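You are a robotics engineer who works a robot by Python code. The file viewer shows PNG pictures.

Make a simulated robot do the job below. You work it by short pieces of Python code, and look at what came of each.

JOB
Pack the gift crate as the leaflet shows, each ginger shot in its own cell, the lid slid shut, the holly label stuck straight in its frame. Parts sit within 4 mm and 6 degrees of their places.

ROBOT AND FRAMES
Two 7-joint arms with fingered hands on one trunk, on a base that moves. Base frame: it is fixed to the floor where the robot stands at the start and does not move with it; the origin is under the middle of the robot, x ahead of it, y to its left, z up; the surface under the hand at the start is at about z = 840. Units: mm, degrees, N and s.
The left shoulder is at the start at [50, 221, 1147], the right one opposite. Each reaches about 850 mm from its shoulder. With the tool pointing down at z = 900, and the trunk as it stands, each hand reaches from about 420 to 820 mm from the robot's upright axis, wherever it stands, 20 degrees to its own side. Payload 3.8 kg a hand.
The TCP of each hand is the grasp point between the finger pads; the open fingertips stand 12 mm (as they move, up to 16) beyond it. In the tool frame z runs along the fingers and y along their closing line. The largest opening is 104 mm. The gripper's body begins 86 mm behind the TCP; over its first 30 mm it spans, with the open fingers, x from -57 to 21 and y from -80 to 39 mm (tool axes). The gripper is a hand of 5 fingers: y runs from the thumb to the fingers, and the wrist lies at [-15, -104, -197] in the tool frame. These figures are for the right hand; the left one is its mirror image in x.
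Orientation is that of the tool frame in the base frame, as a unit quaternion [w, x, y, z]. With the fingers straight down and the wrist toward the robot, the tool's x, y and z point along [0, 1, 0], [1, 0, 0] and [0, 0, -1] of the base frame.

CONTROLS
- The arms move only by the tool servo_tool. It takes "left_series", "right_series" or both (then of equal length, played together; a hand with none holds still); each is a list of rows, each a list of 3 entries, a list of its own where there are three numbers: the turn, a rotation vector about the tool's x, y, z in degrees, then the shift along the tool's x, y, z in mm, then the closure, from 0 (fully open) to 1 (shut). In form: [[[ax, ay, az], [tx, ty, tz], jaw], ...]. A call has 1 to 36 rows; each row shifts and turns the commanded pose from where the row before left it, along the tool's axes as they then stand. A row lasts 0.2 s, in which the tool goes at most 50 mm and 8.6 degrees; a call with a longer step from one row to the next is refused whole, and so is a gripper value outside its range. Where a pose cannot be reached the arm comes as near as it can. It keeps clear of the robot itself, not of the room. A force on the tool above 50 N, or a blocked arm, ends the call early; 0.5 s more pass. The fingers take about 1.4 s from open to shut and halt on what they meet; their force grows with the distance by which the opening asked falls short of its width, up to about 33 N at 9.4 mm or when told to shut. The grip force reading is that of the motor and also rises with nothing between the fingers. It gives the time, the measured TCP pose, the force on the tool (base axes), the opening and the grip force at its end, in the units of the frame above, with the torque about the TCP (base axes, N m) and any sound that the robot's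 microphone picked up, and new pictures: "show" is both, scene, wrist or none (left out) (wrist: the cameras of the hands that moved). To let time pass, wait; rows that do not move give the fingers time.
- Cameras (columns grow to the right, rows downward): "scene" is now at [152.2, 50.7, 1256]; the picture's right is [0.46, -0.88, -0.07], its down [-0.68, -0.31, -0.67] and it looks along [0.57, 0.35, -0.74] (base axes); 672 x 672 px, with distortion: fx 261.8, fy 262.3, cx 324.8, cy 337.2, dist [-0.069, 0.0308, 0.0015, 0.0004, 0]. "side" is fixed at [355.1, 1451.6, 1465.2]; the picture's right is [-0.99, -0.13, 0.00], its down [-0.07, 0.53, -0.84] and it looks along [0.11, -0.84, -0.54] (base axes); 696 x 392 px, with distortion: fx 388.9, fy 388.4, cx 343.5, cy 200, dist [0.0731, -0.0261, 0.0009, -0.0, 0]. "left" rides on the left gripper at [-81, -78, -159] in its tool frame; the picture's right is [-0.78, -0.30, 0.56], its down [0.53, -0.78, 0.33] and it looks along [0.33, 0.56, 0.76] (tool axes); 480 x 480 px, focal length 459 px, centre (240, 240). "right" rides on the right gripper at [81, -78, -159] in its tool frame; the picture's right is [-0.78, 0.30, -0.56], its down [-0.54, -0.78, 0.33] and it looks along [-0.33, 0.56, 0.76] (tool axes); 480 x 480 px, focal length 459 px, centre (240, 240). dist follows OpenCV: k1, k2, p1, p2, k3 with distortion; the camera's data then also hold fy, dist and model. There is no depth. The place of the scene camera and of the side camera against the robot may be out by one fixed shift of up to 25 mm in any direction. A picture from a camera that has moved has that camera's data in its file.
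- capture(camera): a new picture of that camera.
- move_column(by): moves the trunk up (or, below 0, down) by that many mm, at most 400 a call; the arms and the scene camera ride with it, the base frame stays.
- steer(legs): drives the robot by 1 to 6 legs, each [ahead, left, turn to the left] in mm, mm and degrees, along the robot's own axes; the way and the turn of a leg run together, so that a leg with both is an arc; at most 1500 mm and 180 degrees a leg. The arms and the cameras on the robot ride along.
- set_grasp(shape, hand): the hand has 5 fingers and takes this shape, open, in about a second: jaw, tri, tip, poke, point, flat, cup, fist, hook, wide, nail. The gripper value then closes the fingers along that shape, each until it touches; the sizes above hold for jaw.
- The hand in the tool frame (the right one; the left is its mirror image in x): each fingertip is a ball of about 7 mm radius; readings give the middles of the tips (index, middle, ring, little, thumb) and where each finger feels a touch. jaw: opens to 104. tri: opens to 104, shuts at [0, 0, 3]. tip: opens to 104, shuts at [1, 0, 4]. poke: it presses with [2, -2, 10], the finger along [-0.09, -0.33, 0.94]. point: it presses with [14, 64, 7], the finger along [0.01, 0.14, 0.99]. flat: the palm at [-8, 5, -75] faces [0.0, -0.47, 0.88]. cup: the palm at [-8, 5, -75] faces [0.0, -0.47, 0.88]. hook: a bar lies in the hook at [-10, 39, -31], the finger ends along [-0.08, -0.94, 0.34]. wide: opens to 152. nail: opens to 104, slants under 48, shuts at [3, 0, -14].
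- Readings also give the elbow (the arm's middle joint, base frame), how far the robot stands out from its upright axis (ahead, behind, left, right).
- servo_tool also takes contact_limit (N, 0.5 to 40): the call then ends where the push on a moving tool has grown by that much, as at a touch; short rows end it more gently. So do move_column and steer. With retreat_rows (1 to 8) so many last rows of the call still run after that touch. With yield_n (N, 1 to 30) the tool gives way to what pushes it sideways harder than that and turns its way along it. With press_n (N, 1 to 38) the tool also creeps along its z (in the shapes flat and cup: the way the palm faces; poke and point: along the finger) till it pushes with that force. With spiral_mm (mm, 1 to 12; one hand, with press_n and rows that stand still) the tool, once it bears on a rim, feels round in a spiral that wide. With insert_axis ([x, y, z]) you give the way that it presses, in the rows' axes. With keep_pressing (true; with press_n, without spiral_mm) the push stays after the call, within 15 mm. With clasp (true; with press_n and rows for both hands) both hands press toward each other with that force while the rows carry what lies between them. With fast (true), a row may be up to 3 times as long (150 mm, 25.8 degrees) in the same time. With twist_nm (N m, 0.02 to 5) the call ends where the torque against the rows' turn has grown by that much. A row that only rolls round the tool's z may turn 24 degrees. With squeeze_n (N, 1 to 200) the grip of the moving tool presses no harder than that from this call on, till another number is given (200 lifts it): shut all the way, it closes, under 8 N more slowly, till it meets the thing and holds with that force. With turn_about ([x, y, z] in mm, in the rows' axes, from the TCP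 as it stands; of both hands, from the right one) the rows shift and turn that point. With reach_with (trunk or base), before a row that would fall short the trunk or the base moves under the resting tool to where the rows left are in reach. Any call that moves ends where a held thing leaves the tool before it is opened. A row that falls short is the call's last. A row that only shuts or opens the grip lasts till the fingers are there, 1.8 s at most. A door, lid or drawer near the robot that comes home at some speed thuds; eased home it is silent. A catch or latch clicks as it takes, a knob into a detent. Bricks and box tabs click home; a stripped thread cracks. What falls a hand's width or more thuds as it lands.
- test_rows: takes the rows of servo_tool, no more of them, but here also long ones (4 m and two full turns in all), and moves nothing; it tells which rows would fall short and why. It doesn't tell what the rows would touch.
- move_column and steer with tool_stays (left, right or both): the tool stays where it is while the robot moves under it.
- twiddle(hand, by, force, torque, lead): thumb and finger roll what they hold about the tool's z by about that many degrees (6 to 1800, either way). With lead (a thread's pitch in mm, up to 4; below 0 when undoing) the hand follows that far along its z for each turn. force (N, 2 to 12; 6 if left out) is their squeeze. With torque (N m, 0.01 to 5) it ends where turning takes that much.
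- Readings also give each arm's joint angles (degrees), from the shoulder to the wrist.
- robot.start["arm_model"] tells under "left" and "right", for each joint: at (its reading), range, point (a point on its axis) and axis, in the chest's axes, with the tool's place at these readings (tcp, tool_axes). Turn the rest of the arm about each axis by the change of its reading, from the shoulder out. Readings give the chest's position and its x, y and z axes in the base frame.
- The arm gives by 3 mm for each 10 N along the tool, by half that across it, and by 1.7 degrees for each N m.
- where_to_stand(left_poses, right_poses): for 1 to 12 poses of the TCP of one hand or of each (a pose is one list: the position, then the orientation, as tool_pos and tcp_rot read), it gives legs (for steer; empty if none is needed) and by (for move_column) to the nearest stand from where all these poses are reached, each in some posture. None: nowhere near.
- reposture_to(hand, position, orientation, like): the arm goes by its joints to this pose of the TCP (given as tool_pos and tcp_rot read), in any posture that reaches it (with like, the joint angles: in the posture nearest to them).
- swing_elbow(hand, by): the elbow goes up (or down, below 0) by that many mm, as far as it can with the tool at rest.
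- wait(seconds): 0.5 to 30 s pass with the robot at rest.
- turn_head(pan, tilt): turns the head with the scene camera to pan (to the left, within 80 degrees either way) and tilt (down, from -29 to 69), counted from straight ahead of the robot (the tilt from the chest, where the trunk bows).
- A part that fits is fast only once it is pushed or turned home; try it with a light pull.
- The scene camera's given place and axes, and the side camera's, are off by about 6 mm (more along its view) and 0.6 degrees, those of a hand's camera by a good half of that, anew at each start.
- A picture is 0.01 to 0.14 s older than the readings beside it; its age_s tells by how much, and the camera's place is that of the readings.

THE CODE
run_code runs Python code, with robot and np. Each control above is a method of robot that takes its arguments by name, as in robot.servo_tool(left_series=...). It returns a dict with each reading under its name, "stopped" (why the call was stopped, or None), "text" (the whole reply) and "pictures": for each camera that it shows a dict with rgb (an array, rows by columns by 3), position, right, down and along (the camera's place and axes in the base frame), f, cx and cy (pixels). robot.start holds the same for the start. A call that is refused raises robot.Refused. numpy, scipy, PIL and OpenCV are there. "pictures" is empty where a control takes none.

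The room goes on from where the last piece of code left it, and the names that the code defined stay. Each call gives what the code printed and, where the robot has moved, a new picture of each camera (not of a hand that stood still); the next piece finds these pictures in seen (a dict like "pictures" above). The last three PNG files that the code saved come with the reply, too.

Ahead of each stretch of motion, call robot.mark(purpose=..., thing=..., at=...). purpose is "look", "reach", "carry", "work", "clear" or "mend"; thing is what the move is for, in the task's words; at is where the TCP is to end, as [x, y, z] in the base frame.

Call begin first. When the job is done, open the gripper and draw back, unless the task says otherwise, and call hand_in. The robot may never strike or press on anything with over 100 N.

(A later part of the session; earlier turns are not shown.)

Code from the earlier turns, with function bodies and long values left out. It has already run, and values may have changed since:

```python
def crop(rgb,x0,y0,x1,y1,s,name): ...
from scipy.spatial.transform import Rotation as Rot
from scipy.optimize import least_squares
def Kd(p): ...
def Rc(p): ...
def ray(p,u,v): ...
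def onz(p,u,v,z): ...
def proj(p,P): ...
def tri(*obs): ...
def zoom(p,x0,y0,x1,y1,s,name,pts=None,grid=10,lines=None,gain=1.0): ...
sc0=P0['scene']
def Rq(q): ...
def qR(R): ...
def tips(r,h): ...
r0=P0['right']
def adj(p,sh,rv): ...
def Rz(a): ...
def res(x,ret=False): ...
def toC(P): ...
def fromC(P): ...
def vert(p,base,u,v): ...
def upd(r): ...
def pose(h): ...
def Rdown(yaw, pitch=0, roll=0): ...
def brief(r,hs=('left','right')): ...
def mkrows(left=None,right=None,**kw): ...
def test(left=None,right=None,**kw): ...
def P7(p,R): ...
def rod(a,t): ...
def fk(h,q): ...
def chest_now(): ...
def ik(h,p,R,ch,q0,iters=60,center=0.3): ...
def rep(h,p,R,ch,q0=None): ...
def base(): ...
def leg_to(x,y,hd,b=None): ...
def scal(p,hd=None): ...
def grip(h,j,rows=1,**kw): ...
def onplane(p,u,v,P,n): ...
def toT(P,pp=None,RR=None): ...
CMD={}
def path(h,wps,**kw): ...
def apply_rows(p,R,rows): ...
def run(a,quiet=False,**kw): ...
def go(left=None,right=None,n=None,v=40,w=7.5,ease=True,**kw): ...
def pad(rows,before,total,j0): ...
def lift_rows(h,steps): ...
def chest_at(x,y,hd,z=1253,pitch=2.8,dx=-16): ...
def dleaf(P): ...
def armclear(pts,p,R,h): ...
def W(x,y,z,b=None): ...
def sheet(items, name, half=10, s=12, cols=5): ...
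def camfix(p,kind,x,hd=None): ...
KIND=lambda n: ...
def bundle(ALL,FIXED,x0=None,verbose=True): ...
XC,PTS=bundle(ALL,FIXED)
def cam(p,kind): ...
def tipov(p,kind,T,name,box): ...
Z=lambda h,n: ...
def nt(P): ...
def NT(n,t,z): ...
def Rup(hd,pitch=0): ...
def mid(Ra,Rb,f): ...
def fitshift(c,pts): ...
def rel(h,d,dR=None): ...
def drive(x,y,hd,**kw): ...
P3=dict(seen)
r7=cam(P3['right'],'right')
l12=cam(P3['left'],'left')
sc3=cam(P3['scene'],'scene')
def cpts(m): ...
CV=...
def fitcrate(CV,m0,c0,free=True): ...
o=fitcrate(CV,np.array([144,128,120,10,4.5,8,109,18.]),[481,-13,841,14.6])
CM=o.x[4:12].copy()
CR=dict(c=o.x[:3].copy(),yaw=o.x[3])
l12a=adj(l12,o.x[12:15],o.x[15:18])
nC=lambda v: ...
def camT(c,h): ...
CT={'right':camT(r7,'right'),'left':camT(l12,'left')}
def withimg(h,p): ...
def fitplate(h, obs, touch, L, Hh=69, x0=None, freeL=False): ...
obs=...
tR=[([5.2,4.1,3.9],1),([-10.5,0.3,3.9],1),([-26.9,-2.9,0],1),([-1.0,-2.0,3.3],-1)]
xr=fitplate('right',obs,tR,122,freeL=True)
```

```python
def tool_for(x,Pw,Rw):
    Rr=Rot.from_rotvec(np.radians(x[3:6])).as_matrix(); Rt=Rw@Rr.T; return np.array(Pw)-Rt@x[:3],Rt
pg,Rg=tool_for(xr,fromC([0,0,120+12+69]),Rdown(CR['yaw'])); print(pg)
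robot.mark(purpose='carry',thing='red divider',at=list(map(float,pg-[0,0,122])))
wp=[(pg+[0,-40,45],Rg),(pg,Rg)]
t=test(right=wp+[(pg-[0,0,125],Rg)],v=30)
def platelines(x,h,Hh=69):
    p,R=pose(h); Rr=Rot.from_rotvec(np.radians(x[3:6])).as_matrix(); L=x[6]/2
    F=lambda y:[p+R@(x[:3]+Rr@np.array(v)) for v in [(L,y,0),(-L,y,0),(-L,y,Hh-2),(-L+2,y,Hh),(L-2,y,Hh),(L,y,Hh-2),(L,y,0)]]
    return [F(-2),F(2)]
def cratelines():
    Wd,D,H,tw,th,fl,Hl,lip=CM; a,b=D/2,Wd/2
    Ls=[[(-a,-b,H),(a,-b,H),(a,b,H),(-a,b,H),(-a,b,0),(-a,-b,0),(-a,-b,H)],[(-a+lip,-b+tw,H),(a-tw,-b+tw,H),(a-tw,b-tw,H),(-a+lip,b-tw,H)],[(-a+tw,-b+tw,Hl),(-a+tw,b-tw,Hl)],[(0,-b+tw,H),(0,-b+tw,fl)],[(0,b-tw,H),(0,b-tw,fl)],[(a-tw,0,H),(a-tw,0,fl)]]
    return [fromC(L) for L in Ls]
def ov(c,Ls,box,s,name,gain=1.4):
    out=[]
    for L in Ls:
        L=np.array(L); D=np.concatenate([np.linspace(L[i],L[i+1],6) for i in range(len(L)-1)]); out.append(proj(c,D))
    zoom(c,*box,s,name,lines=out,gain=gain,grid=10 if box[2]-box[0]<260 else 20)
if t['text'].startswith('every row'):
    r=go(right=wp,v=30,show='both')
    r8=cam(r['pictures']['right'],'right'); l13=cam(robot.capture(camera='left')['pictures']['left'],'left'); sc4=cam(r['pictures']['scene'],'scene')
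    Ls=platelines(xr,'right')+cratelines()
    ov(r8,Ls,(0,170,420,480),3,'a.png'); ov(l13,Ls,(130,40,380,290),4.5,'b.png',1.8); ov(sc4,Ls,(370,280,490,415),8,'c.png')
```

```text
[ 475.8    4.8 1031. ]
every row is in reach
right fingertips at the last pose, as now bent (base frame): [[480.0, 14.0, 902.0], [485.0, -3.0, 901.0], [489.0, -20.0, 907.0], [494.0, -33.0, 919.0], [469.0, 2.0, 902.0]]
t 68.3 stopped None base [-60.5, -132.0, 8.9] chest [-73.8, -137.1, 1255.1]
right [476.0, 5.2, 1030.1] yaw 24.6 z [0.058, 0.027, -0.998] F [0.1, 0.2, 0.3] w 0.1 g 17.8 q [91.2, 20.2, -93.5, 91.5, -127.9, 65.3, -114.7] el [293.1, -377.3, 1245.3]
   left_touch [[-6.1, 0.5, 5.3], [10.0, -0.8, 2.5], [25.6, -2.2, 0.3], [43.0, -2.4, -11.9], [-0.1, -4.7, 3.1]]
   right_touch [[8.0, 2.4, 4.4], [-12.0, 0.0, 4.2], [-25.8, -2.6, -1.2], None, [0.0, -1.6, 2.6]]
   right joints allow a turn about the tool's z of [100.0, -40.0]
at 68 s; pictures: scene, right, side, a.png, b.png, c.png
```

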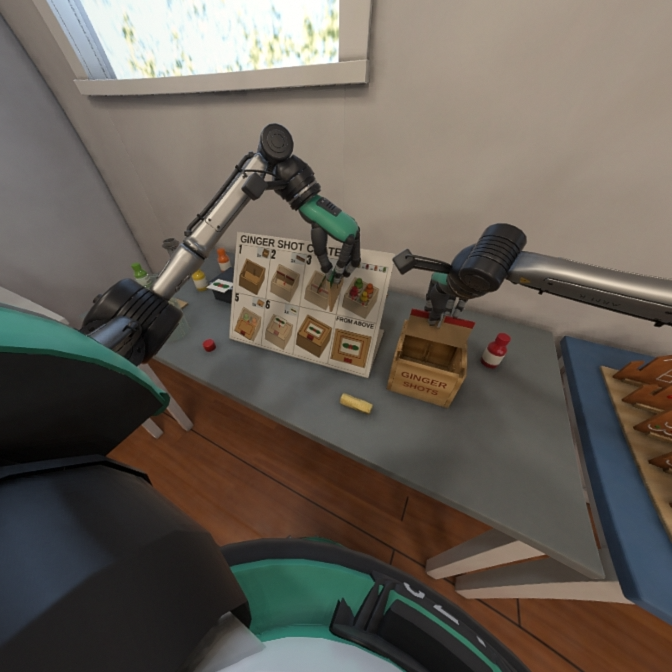

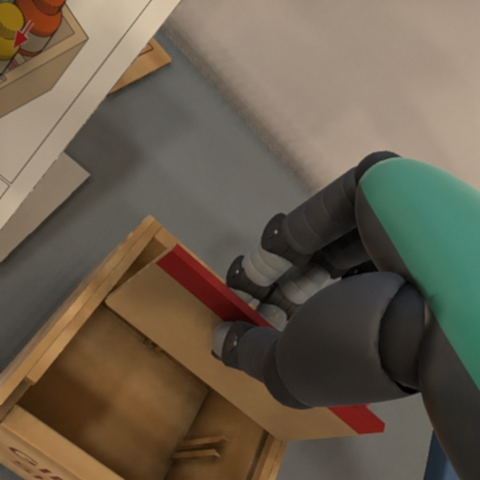

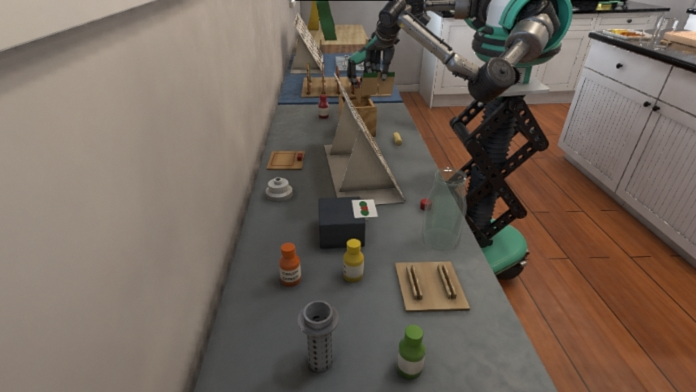

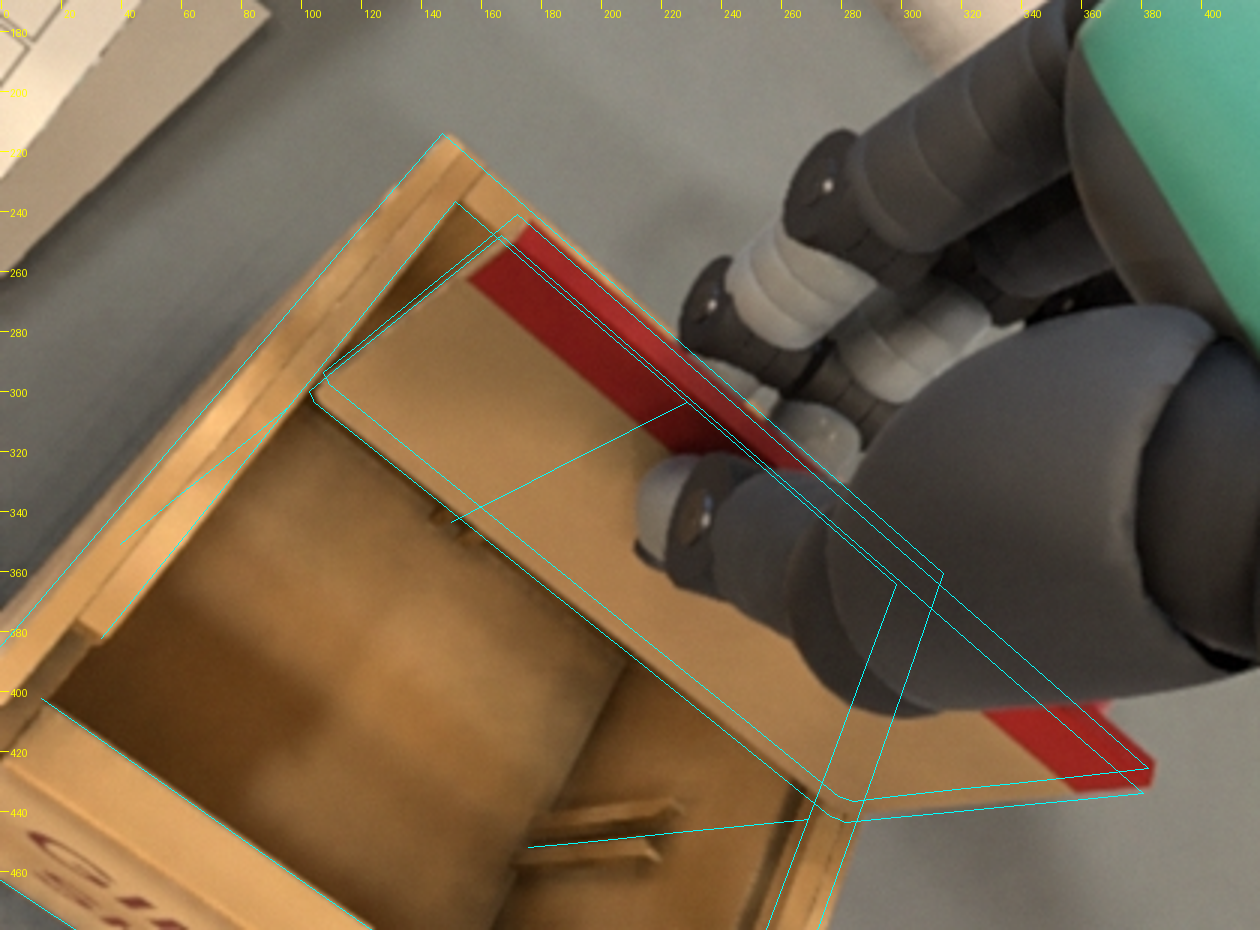

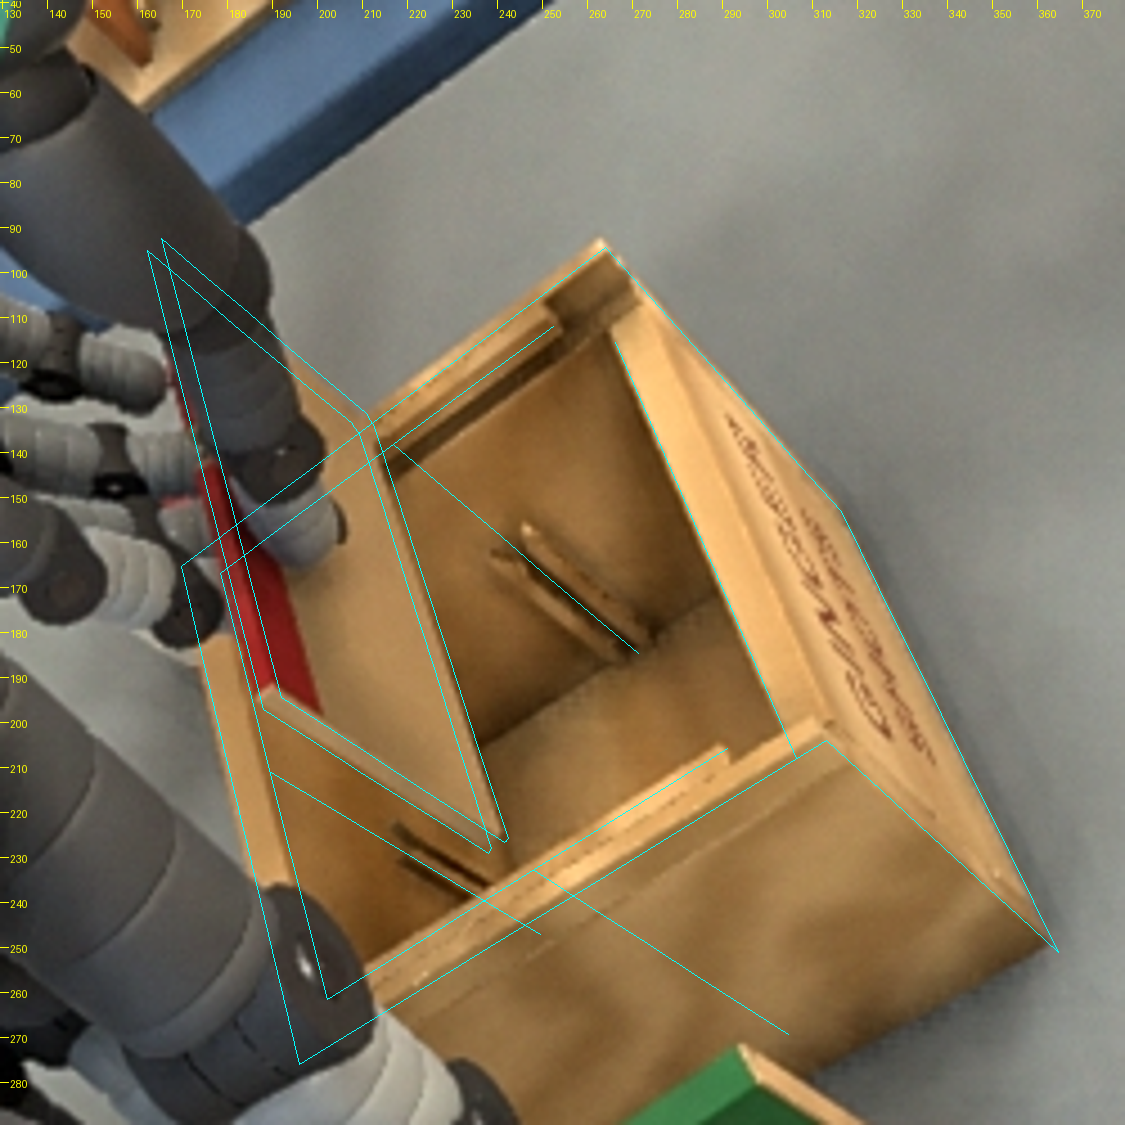

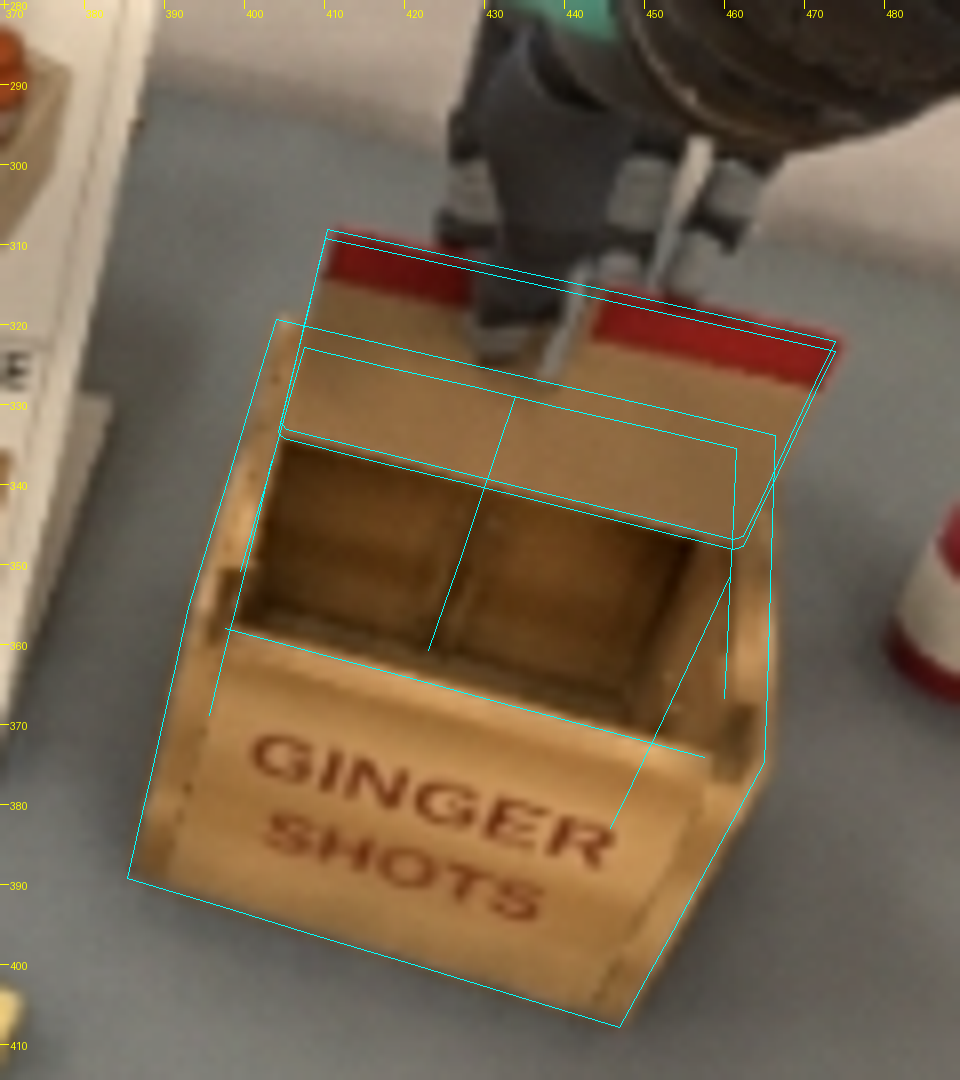

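```python
r=go(right=[rel('right',nC([0,0.5,-124]))],v=10,ease=False,contact_limit=4,show='both')
print(toC(pose('right')[0]))
r9=cam(r['pictures']['right'],'right'); l14=cam(robot.capture(camera='left')['pictures']['left'],'left')
Ls=platelines(xr,'right')+cratelines()
ov(r9,Ls,(0,130,420,480),3,'a.png'); ov(l14,Ls,(130,40,380,290),4.5,'b.png',1.8)
```

```text
t 69.7 stopped stopped in row 3 (right hand): the force on the tool changed by as much as was asked; the commanded pose now lies on the row's line, as far along as the tool got base [-60.5, -132.0, 8.9] chest [-73.7, -136.9, 1255.1]
right [476.5, 5.6, 1018.2] yaw 24.6 z [0.058, 0.024, -0.998] F [-0.3, -1.6, 0.5] w 0.1 g 17.9 q [90.2, 20.1, -94.3, 91.1, -129.2, 64.3, -114.1] el [291.4, -374.0, 1240.3]
   left_touch [[-5.5, 1.6, 4.2], [10.4, -1.0, 3.1], [25.5, -1.6, -0.9], [42.8, -3.6, -12.2], [-0.4, -3.9, 3.2]]
   right_touch [[7.9, 2.1, 3.7], [-10.6, 0.9, 4.8], [-27.4, -1.7, -1.1], None, [0.1, -2.6, 3.4]]
   right joints allow a turn about the tool's z of [100.0, -40.0]
   stopped in row 3 (right hand) the force on the tool changed by as much as was asked; the commanded pose now lies on the row's line, as far along as the tool got
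[  0.8  17.5 177.1]
at 70 s; pictures: scene, right, side, a.png, b.png
```

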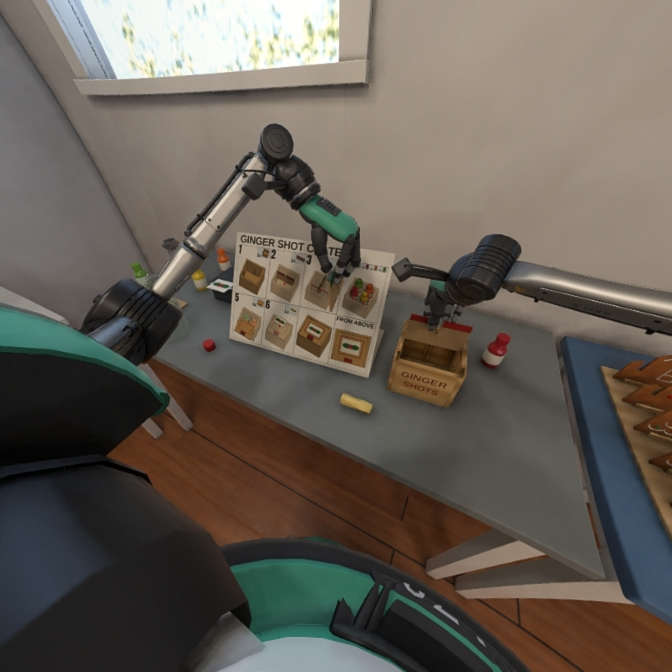

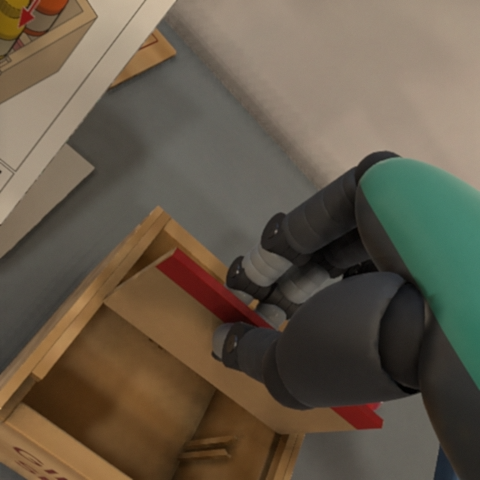

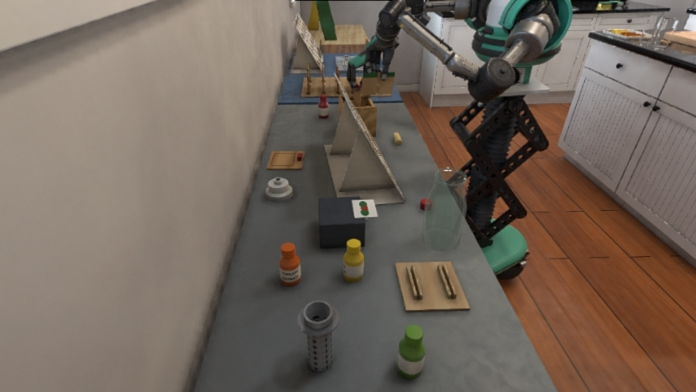

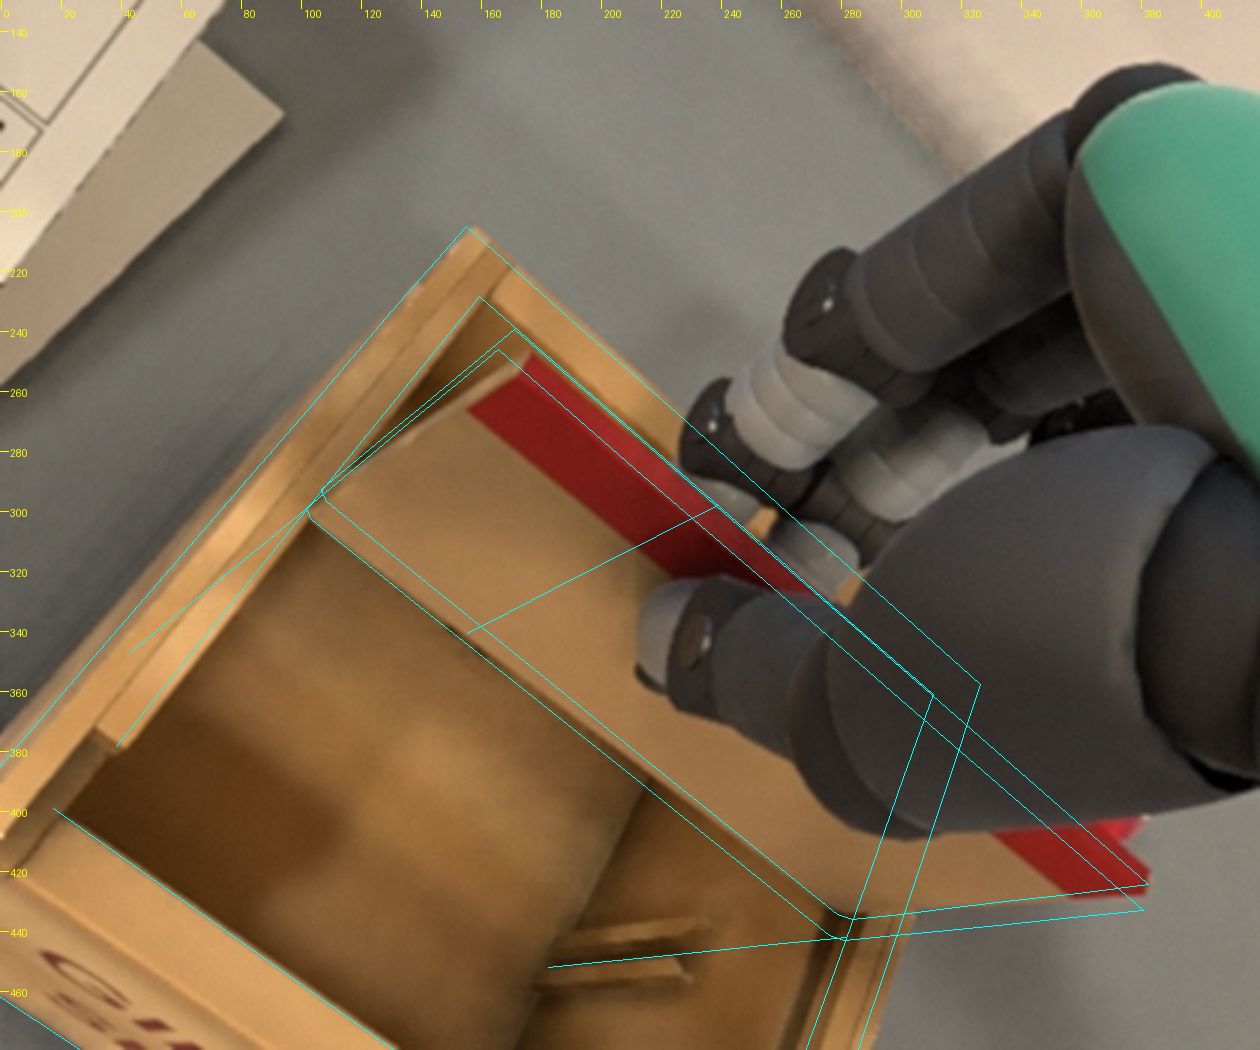

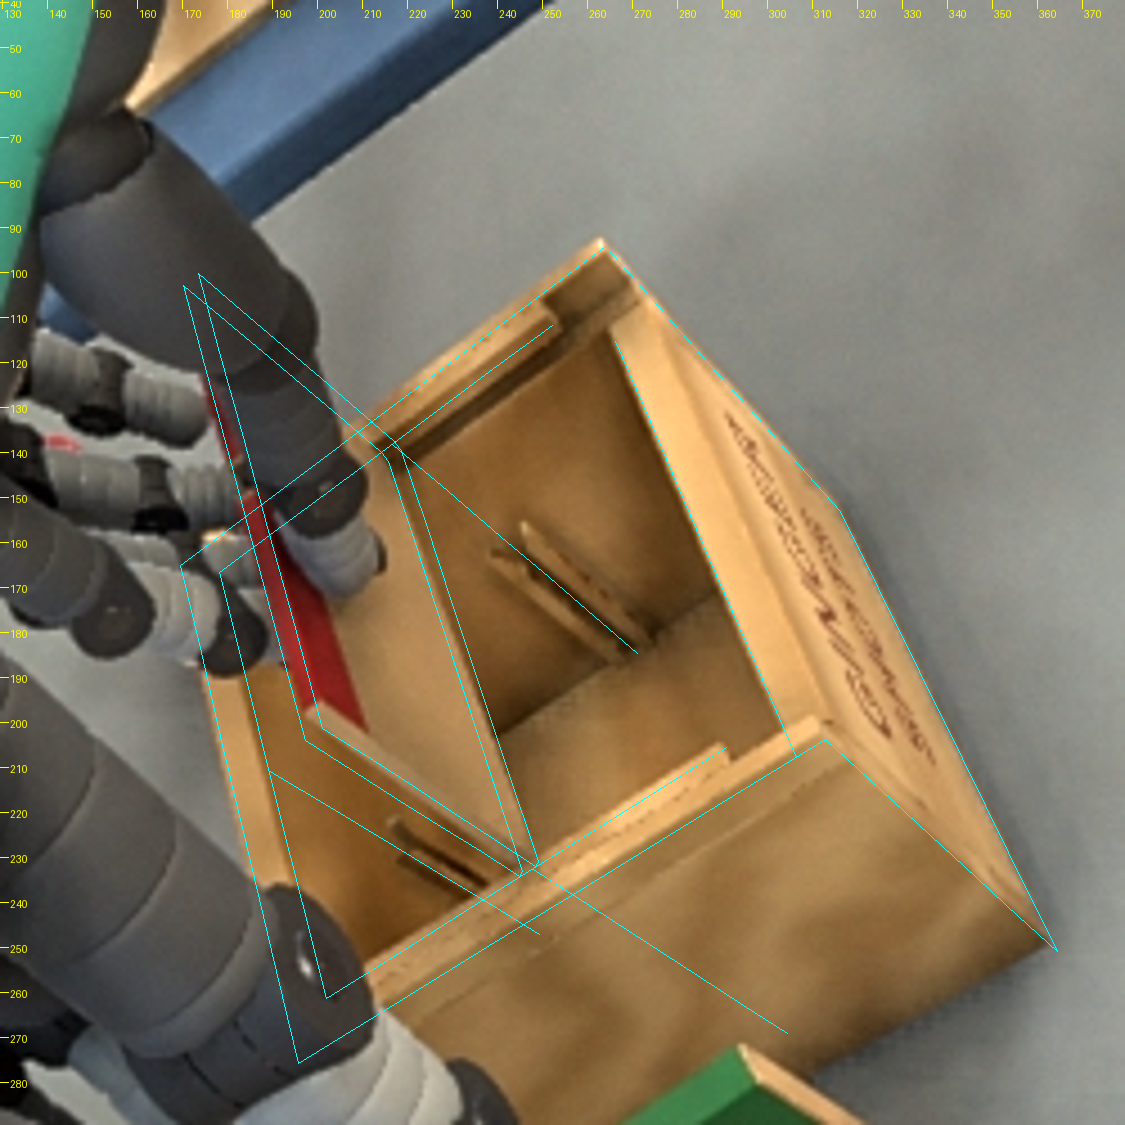

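```python
sc5=cam(r['pictures']['scene'],'scene')
a=[]
zoom(r9,70,190,200,340,6,'a.png',gain=1.6); zoom(r9,240,390,400,480,7,'b.png',gain=1.6)
zoom(l14,165,100,275,255,7,'c.png',gain=2)
```

```text
at 70 s; pictures: a.png, b.png, c.png
```

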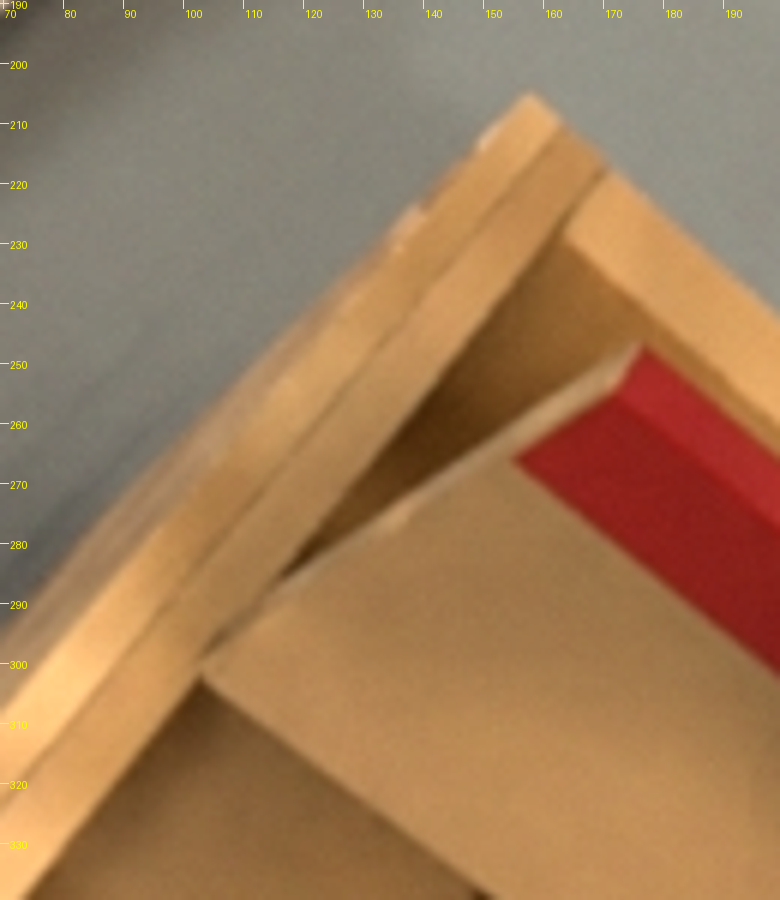

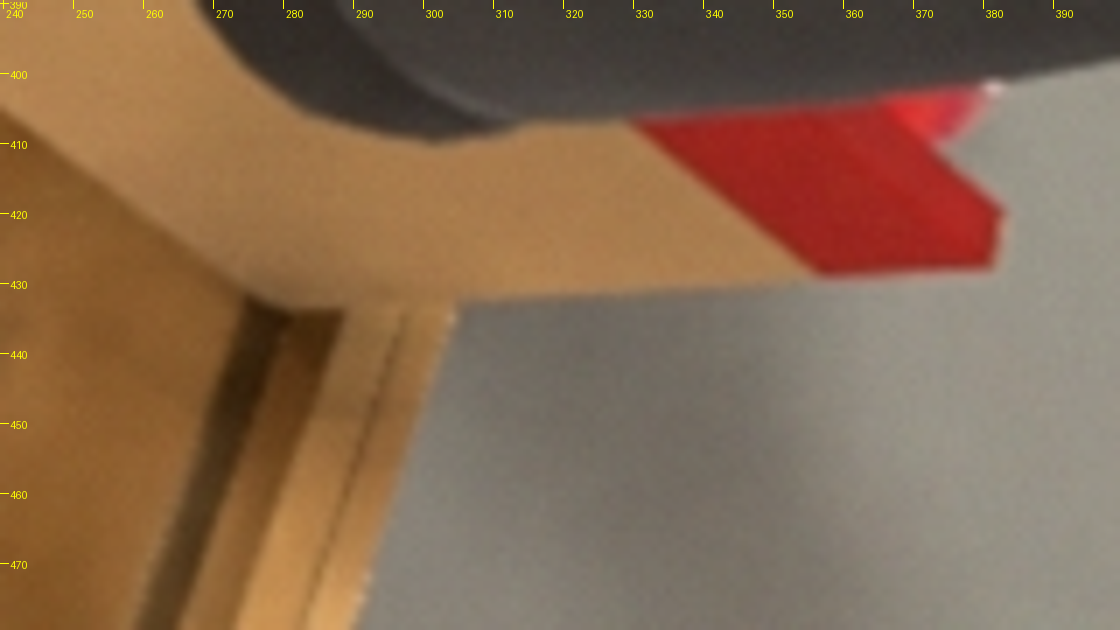

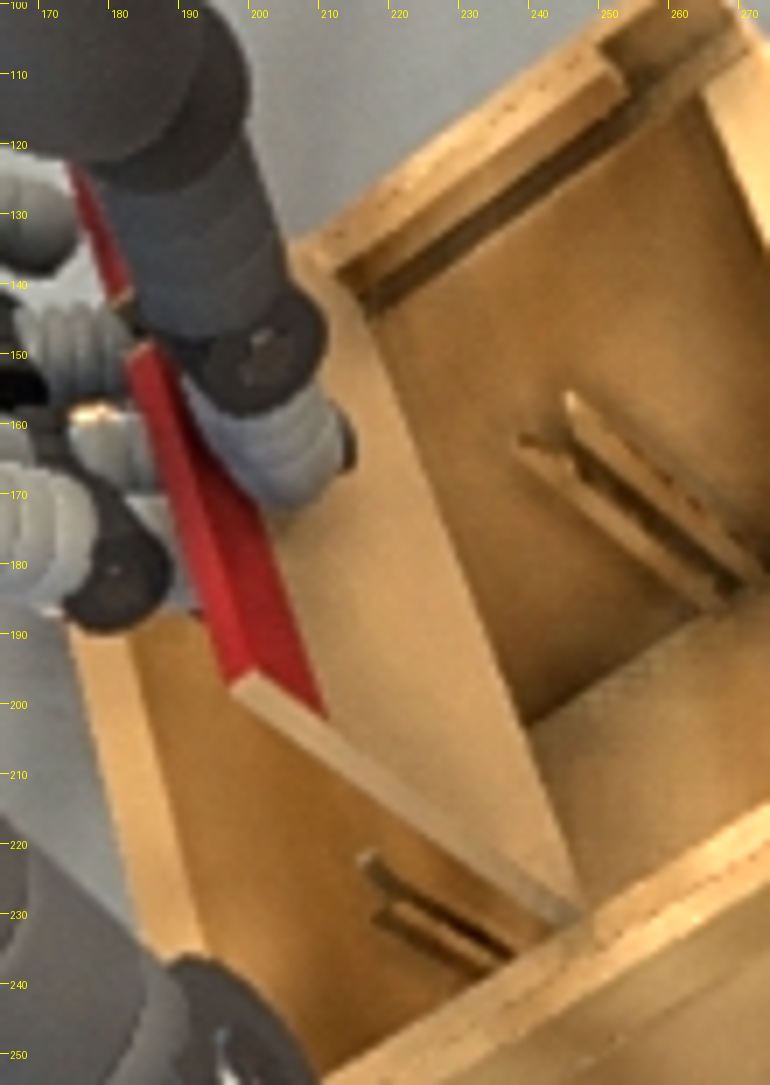

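```python
def align(c,o,lines=(),sp=2.,sr=.25):
    # nudge a camera so that the crate model fits its picture
    Pm=cpts(CM)
    def f(z):
        cc=adj(c,z[:3],z[3:]); e=list(((proj(cc,fromC([Pm[k] for k in o]))-np.array(list(o.values())))/.6).ravel())
        for a,b,uv in lines:
            A,B=proj(cc,fromC([Pm[a],Pm[b]])); d=(B-A)/np.linalg.norm(B-A); v=np.array(uv)-A; e.append((d[0]*v[1]-d[1]*v[0])/.6)
        return np.r_[e,z[:3]/sp,z[3:]/sr]
    r_=least_squares(f,np.zeros(6)); print('align',np.round(r_.x,2).tolist(),'res',r_.fun[:-6]); return adj(c,r_.x[:3],r_.x[3:])
def fitplateC(views,L,R0,p0):
    def f(z):
        R=R0@Rot.from_rotvec(np.radians(z[3:6])).as_matrix(); e=[]
        for c,obs in views:
            P=np.array([(a*z[6]/2+dx,b,cz) for (a,dx,b,cz),uv in obs])@R.T+fromC(z[:3])
            e+=list(((proj(c,P)-np.array([uv for _,uv in obs]))/0.7).ravel())
        return np.r_[e,(z[6]-L)/1.]
    o=least_squares(f,np.r_[p0,0,0,0,L]); print('plate in crate',o.x,'res',o.fun)
    R=R0@Rot.from_rotvec(np.radians(o.x[3:6])).as_matrix(); P=fromC(o.x[:3])
    print('corners',[toC(P+R@np.array([s*o.x[6]/2,0,zz])) for zz in (0,69) for s in (1,-1)]); return P,R,o.x[6]
r9a=align(r9,dict(BLt=(157.7,204.7),iBLt=(163.3,228.5),lipL=(41,379),lipLo=(33.5,372)),[('iBRt','lipR',(288.5,434)),('iBRt','lipR',(274,478)),('BRt','FRt',(305,434)),('BRt','FRt',(290.5,478)),('iBLt','lipL',(116,286))])
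l14a=align(l14,{k:(v[0]-.2,v[1]) for k,v in CV[0][1].items() if k not in('BRt','iBRt','iBRf')})
Pp,Rp_,Lr=fitplateC([(r9a,[((1,-.5,2,0),(176.3,246.7)),((1,-.5,-2,0),(172,255)),((1,-.5,-2,12),(155,266)),((1,0,-2,67),(102,300)),((-1,.5,-2,0),(381.5,427.7)),((-1,.5,2,0),(383,419.5)),((-1,.5,-2,12),(356.3,429)),((-1,0,-2,67),(281,434))]),
 (l14a,[((1,0,-2,0),(200.3,195)),((1,0,2,0),(197,198)),((1,-.5,-2,12),(211,202)),((1,0,-2,67),(247.5,229.5)),((-1,0,-2,67),(213,139.5))])],121.5,Rdown(CR['yaw']),[0,0,188])
```

```text
align [-0.28, 0.98, -1.55, -0.0, -0.08, 0.05] res [ 0.6  0.3 -1.1 -0.4  1.9  0.  -2.  -0.2  0.4 -1.1  0.2  0.4  0.7]
align [0.21, -0.61, -0.66, -0.15, 0.11, 0.06] res [-0.2  1.3 -1.7 -1.3 -0.5 -0.6  1.3  1.5 -2.4 -1.1  0.6  0.6  0.8  1.6  1.   1.7  1.1 -3.6]
plate in crate [ -0.2   0.8 188.6  -1.5   1.8  -2.8 120. ] res [ 0.1  0.3 -1.  -0.5  1.9 -1.7  0.7  0.1 -1.   0.4 -0.7 -0.2  4.2  0.2 -0.3 -0.   2.3  0.1  1.3 -0.1  0.1 -0.7  1.4  0.2  2.8  3.  -1.5]
corners [array([ -3.2,  60.6, 190.5]), array([  2.7, -59.1, 186.7]), array([ -1.4,  62.9, 121.6]), array([  4.5, -56.8, 117.8])]
at 70 s; pictures: none, as the robot has not moved
```

```python
def retarget(h,Pp,Rp,Pt,Rt):
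    p,R=pose(h); dR=Rt@Rp.T; return Pt+dR@(p-Pp),dR@R
p1,R1=retarget('right',Pp,Rp_,fromC([0,-0.3,190]),Rdown(CR['yaw'])); print(toC(p1))
r=go(right=[(p1,R1)],n=2,quiet=True)
r=go(right=[(p1-[0,0,42],R1)],v=6,ease=False,contact_limit=3,show='both')
print(toC(pose('right')[0]))
r10=cam(r['pictures']['right'],'right'); l15=cam(robot.capture(camera='left')['pictures']['left'],'left')
zoom(r10,40,150,400,480,3,'a.png',gain=1.6,grid=20); zoom(l15,165,80,320,255,6,'c.png',gain=2)
```

```text
[  1.6  16.  177.9]
t 71.6 stopped stopped in row 2 (right hand): the force on the tool changed by as much as was asked; the commanded pose now lies on the row's line, as far along as the tool got base [-60.5, -132.0, 8.9] chest [-73.8, -136.8, 1255.1]
right [477.3, 4.5, 1017.0] yaw 22.0 z [0.042, -0.009, -0.999] F [-0.8, 0.6, 0.8] w 0.1 g 17.7 q [90.8, 18.0, -94.5, 89.2, -128.1, 67.7, -113.0] el [291.9, -362.9, 1240.1]
   left_touch [[-6.4, 1.6, 5.3], [9.9, -1.2, 2.6], [27.2, -1.6, 0.2], [42.5, -3.6, -11.9], [-0.4, -4.1, 2.8]]
   right_touch [[8.5, 1.9, 4.1], [-10.2, 0.2, 3.5], [-26.9, -2.1, -0.9], None, [-0.2, -2.9, 2.8]]
   right joints allow a turn about the tool's z of [90.0, -40.0]
   stopped in row 2 (right hand) the force on the tool changed by as much as was asked; the commanded pose now lies on the row's line, as far along as the tool got
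[  1.3  16.2 175.9]
at 72 s; pictures: scene, side, a.png, c.png
```

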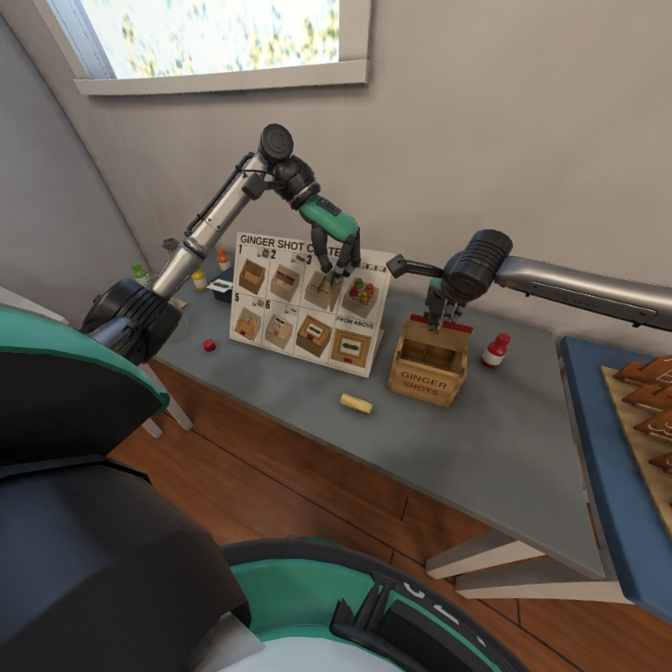

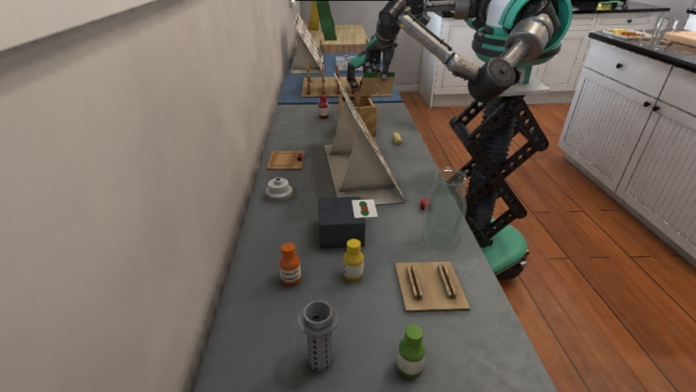

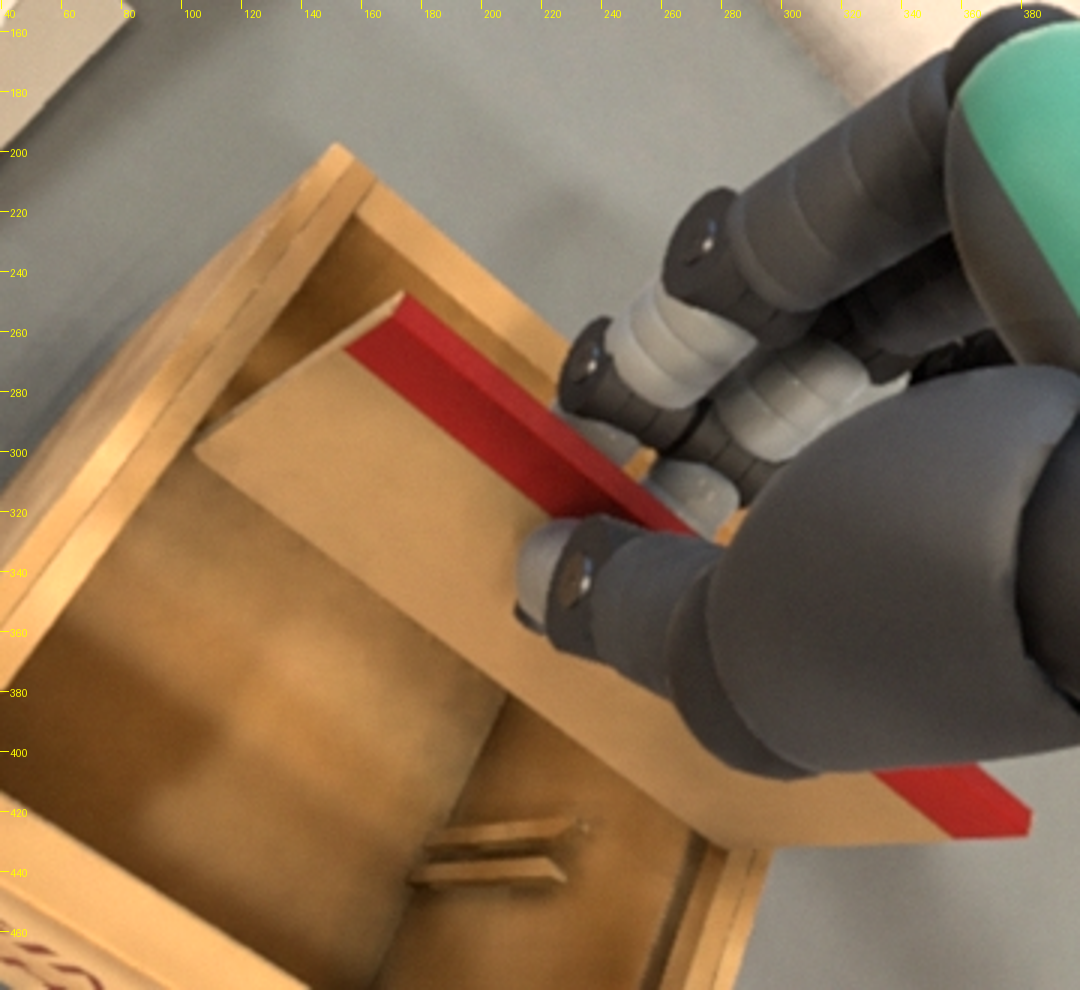

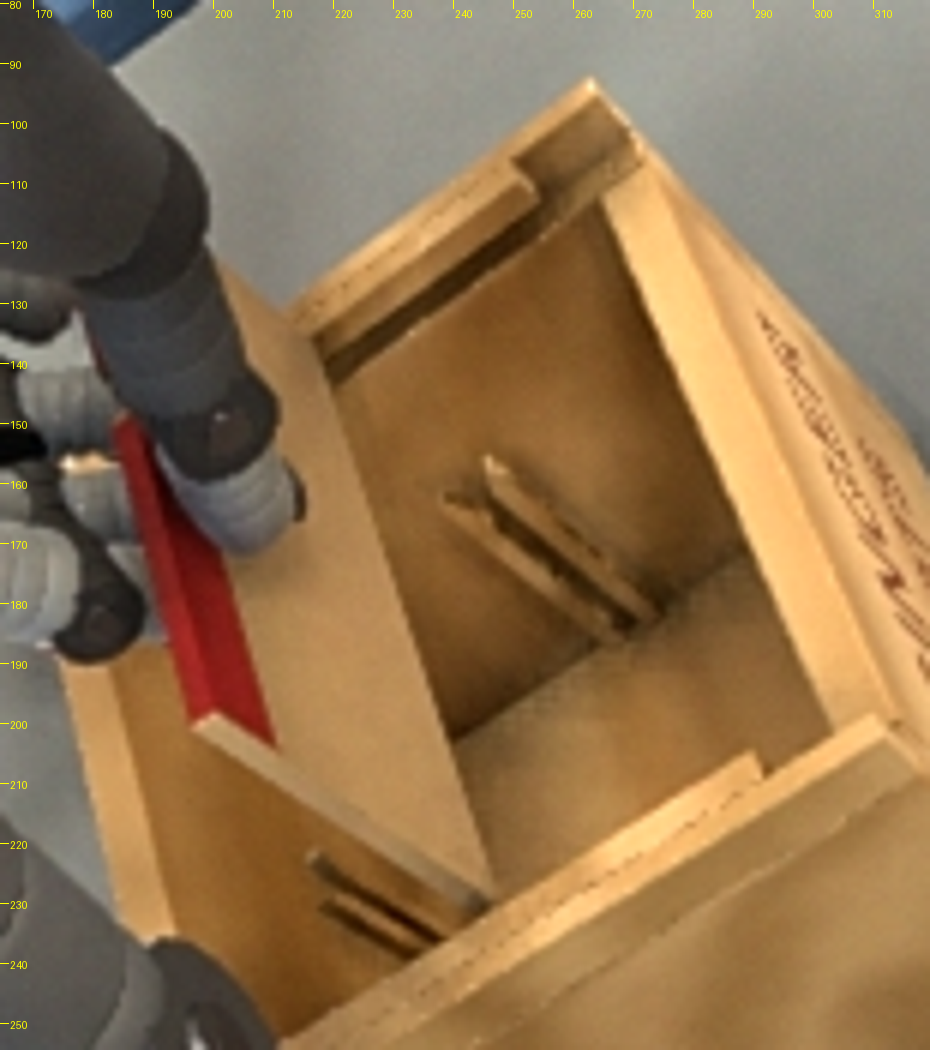

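```python
r10a=align(r10,dict(BLt=(151.5,197),iBLt=(157.5,220.7)),[('iBRt','lipR',(282.5,433)),('iBRt','lipR',(268,479)),('BRt','FRt',(297.5,433)),('BRt','FRt',(283.5,479)),('iBLt','lipL',(108,290)),('iBLt','lipL',(40,378)),('iFLl','iFRl',(41,413)),('iFLl','iFRl',(142,479))])
l15a=dict(l14a); l15a['rgb']=l15['rgb']
Pp,Rp_,Lr=fitplateC([(r10a,[((1,-.5,2,0),(174,246.5)),((1,-.5,-2,12),(154,266)),((1,0,-2,67),(104,300)),((-1,.5,-2,0),(382,428)),((-1,.5,2,0),(383.5,420)),((-1,.5,-2,12),(357,429)),((-1,0,-2,67),(283,432.3))]),
 (l15a,[((1,0,-2,0),(200,198)),((1,0,2,0),(196.3,200.5)),((1,-.5,-2,12),(210.7,204.5)),((1,0,-2,67),(246.5,229)),((-1,0,-2,67),(214.5,134))])],121.5,Rdown(CR['yaw']),[0,0,188])
zoom(r10,250,400,330,460,12,'a.png',gain=1.6); zoom(r10,80,270,140,330,12,'b.png',gain=1.6)
```

```text
align [0.16, -0.34, -1.2, 0.22, -0.09, -0.02] res [ 1.2 -0.3 -0.1  0.4 -0.4 -1.8  1.   0.5 -2.2  1.7 -0.9  0.6]
plate in crate [ -1.1   1.  189.   -1.3  -0.9   0.1 119.6] res [ 0.2  0.6  1.1 -1.9  0.3 -1.  -1.1  0.3 -0.6 -0.7  4.1  0.2 -0.4  1.   2.6  0.1  2.2  0.3  0.2 -1.   1.2  0.1  1.7  2.6 -1.9]
corners [array([ -1.1,  60.7, 188. ]), array([ -1.2, -58.8, 189.9]), array([  0.6,  59.7, 119.1]), array([  0.4, -59.9, 120.9])]
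at 72 s; pictures: a.png, b.png
```

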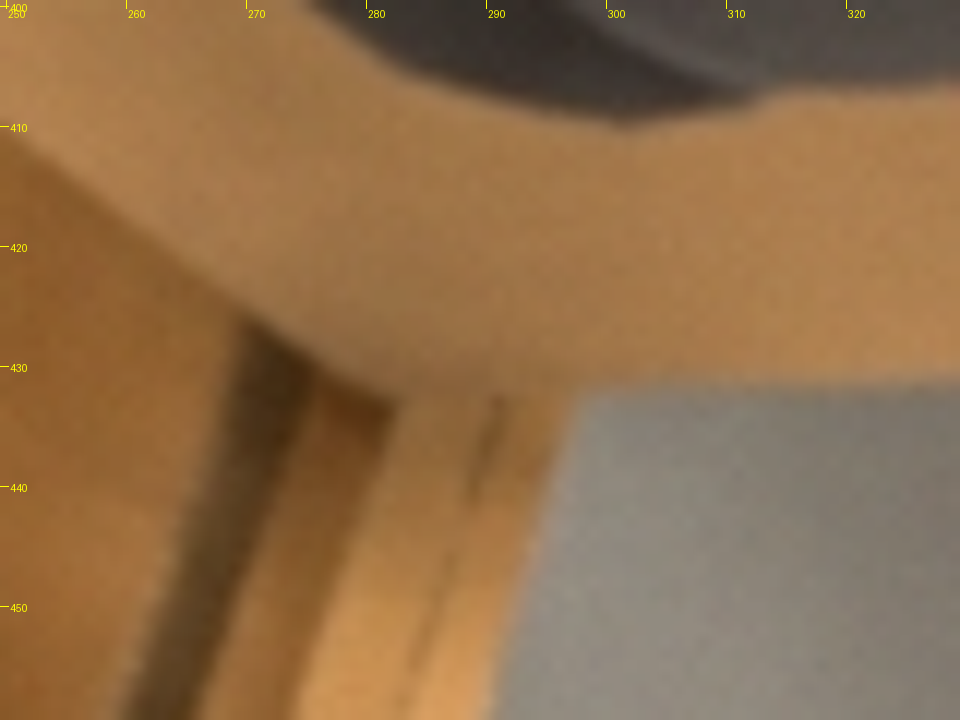

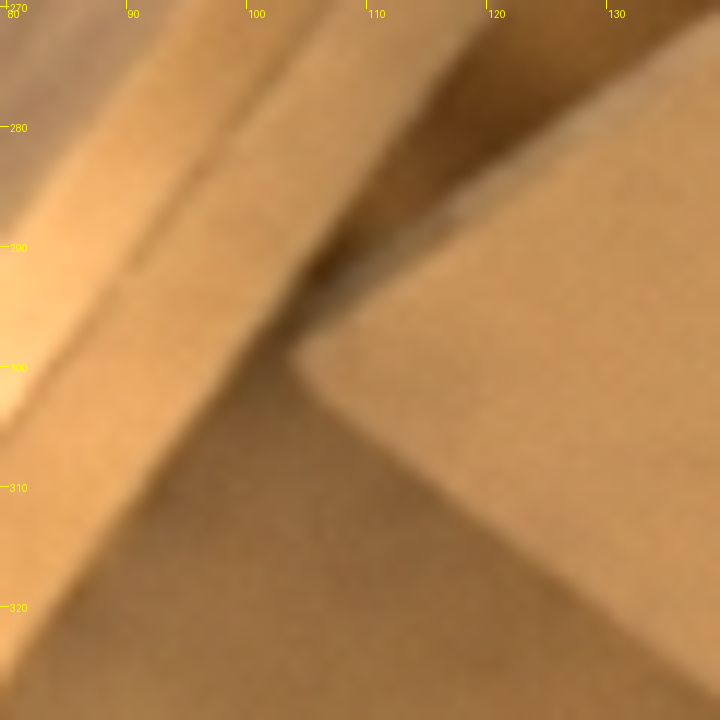

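```python
yw=CR['yaw']
T=lambda z,dy=0,y=1.0:retarget('right',Pp,Rp_,fromC([0,y,z]),Rdown(yw+dy))
wp=[T(190.5,-13),T(172,-13),T(156,0),T(150,0)]
r=go(right=wp,v=6,w=5,ease=False,contact_limit=4,show='both')
print(toC(pose('right')[0]))
r11=cam(r['pictures']['right'],'right'); l16=cam(robot.capture(camera='left')['pictures']['left'],'left')
zoom(r11,40,120,420,480,3,'a.png',gain=1.6,grid=20); zoom(l16,165,80,320,255,6,'c.png',gain=2)
```

```text
t 74.3 stopped None base [-60.5, -132.0, 8.9] chest [-73.7, -136.8, 1255.1]
right [476.6, 2.1, 976.8] yaw 22.0 z [0.012, -0.003, -1.0] F [-0.1, 0.1, 0.6] w 0.1 g 18.0 q [87.6, 17.8, -96.7, 87.0, -129.5, 63.8, -112.3] el [290.6, -363.7, 1225.5]
   left_touch [[-6.6, 1.2, 5.0], [9.6, -1.2, 3.1], [27.4, -2.6, -0.5], [43.2, -4.2, -12.5], [-0.3, -3.7, 4.0]]
   right_touch [[8.4, 1.6, 4.0], [-10.2, -0.4, 4.9], [-27.4, -2.9, 0.2], None, [0.1, -3.5, 2.4]]
   right joints allow a turn about the tool's z of [90.0, -40.0]
[  0.   14.1 135.7]
at 74 s; pictures: scene, right, side, a.png, c.png
```

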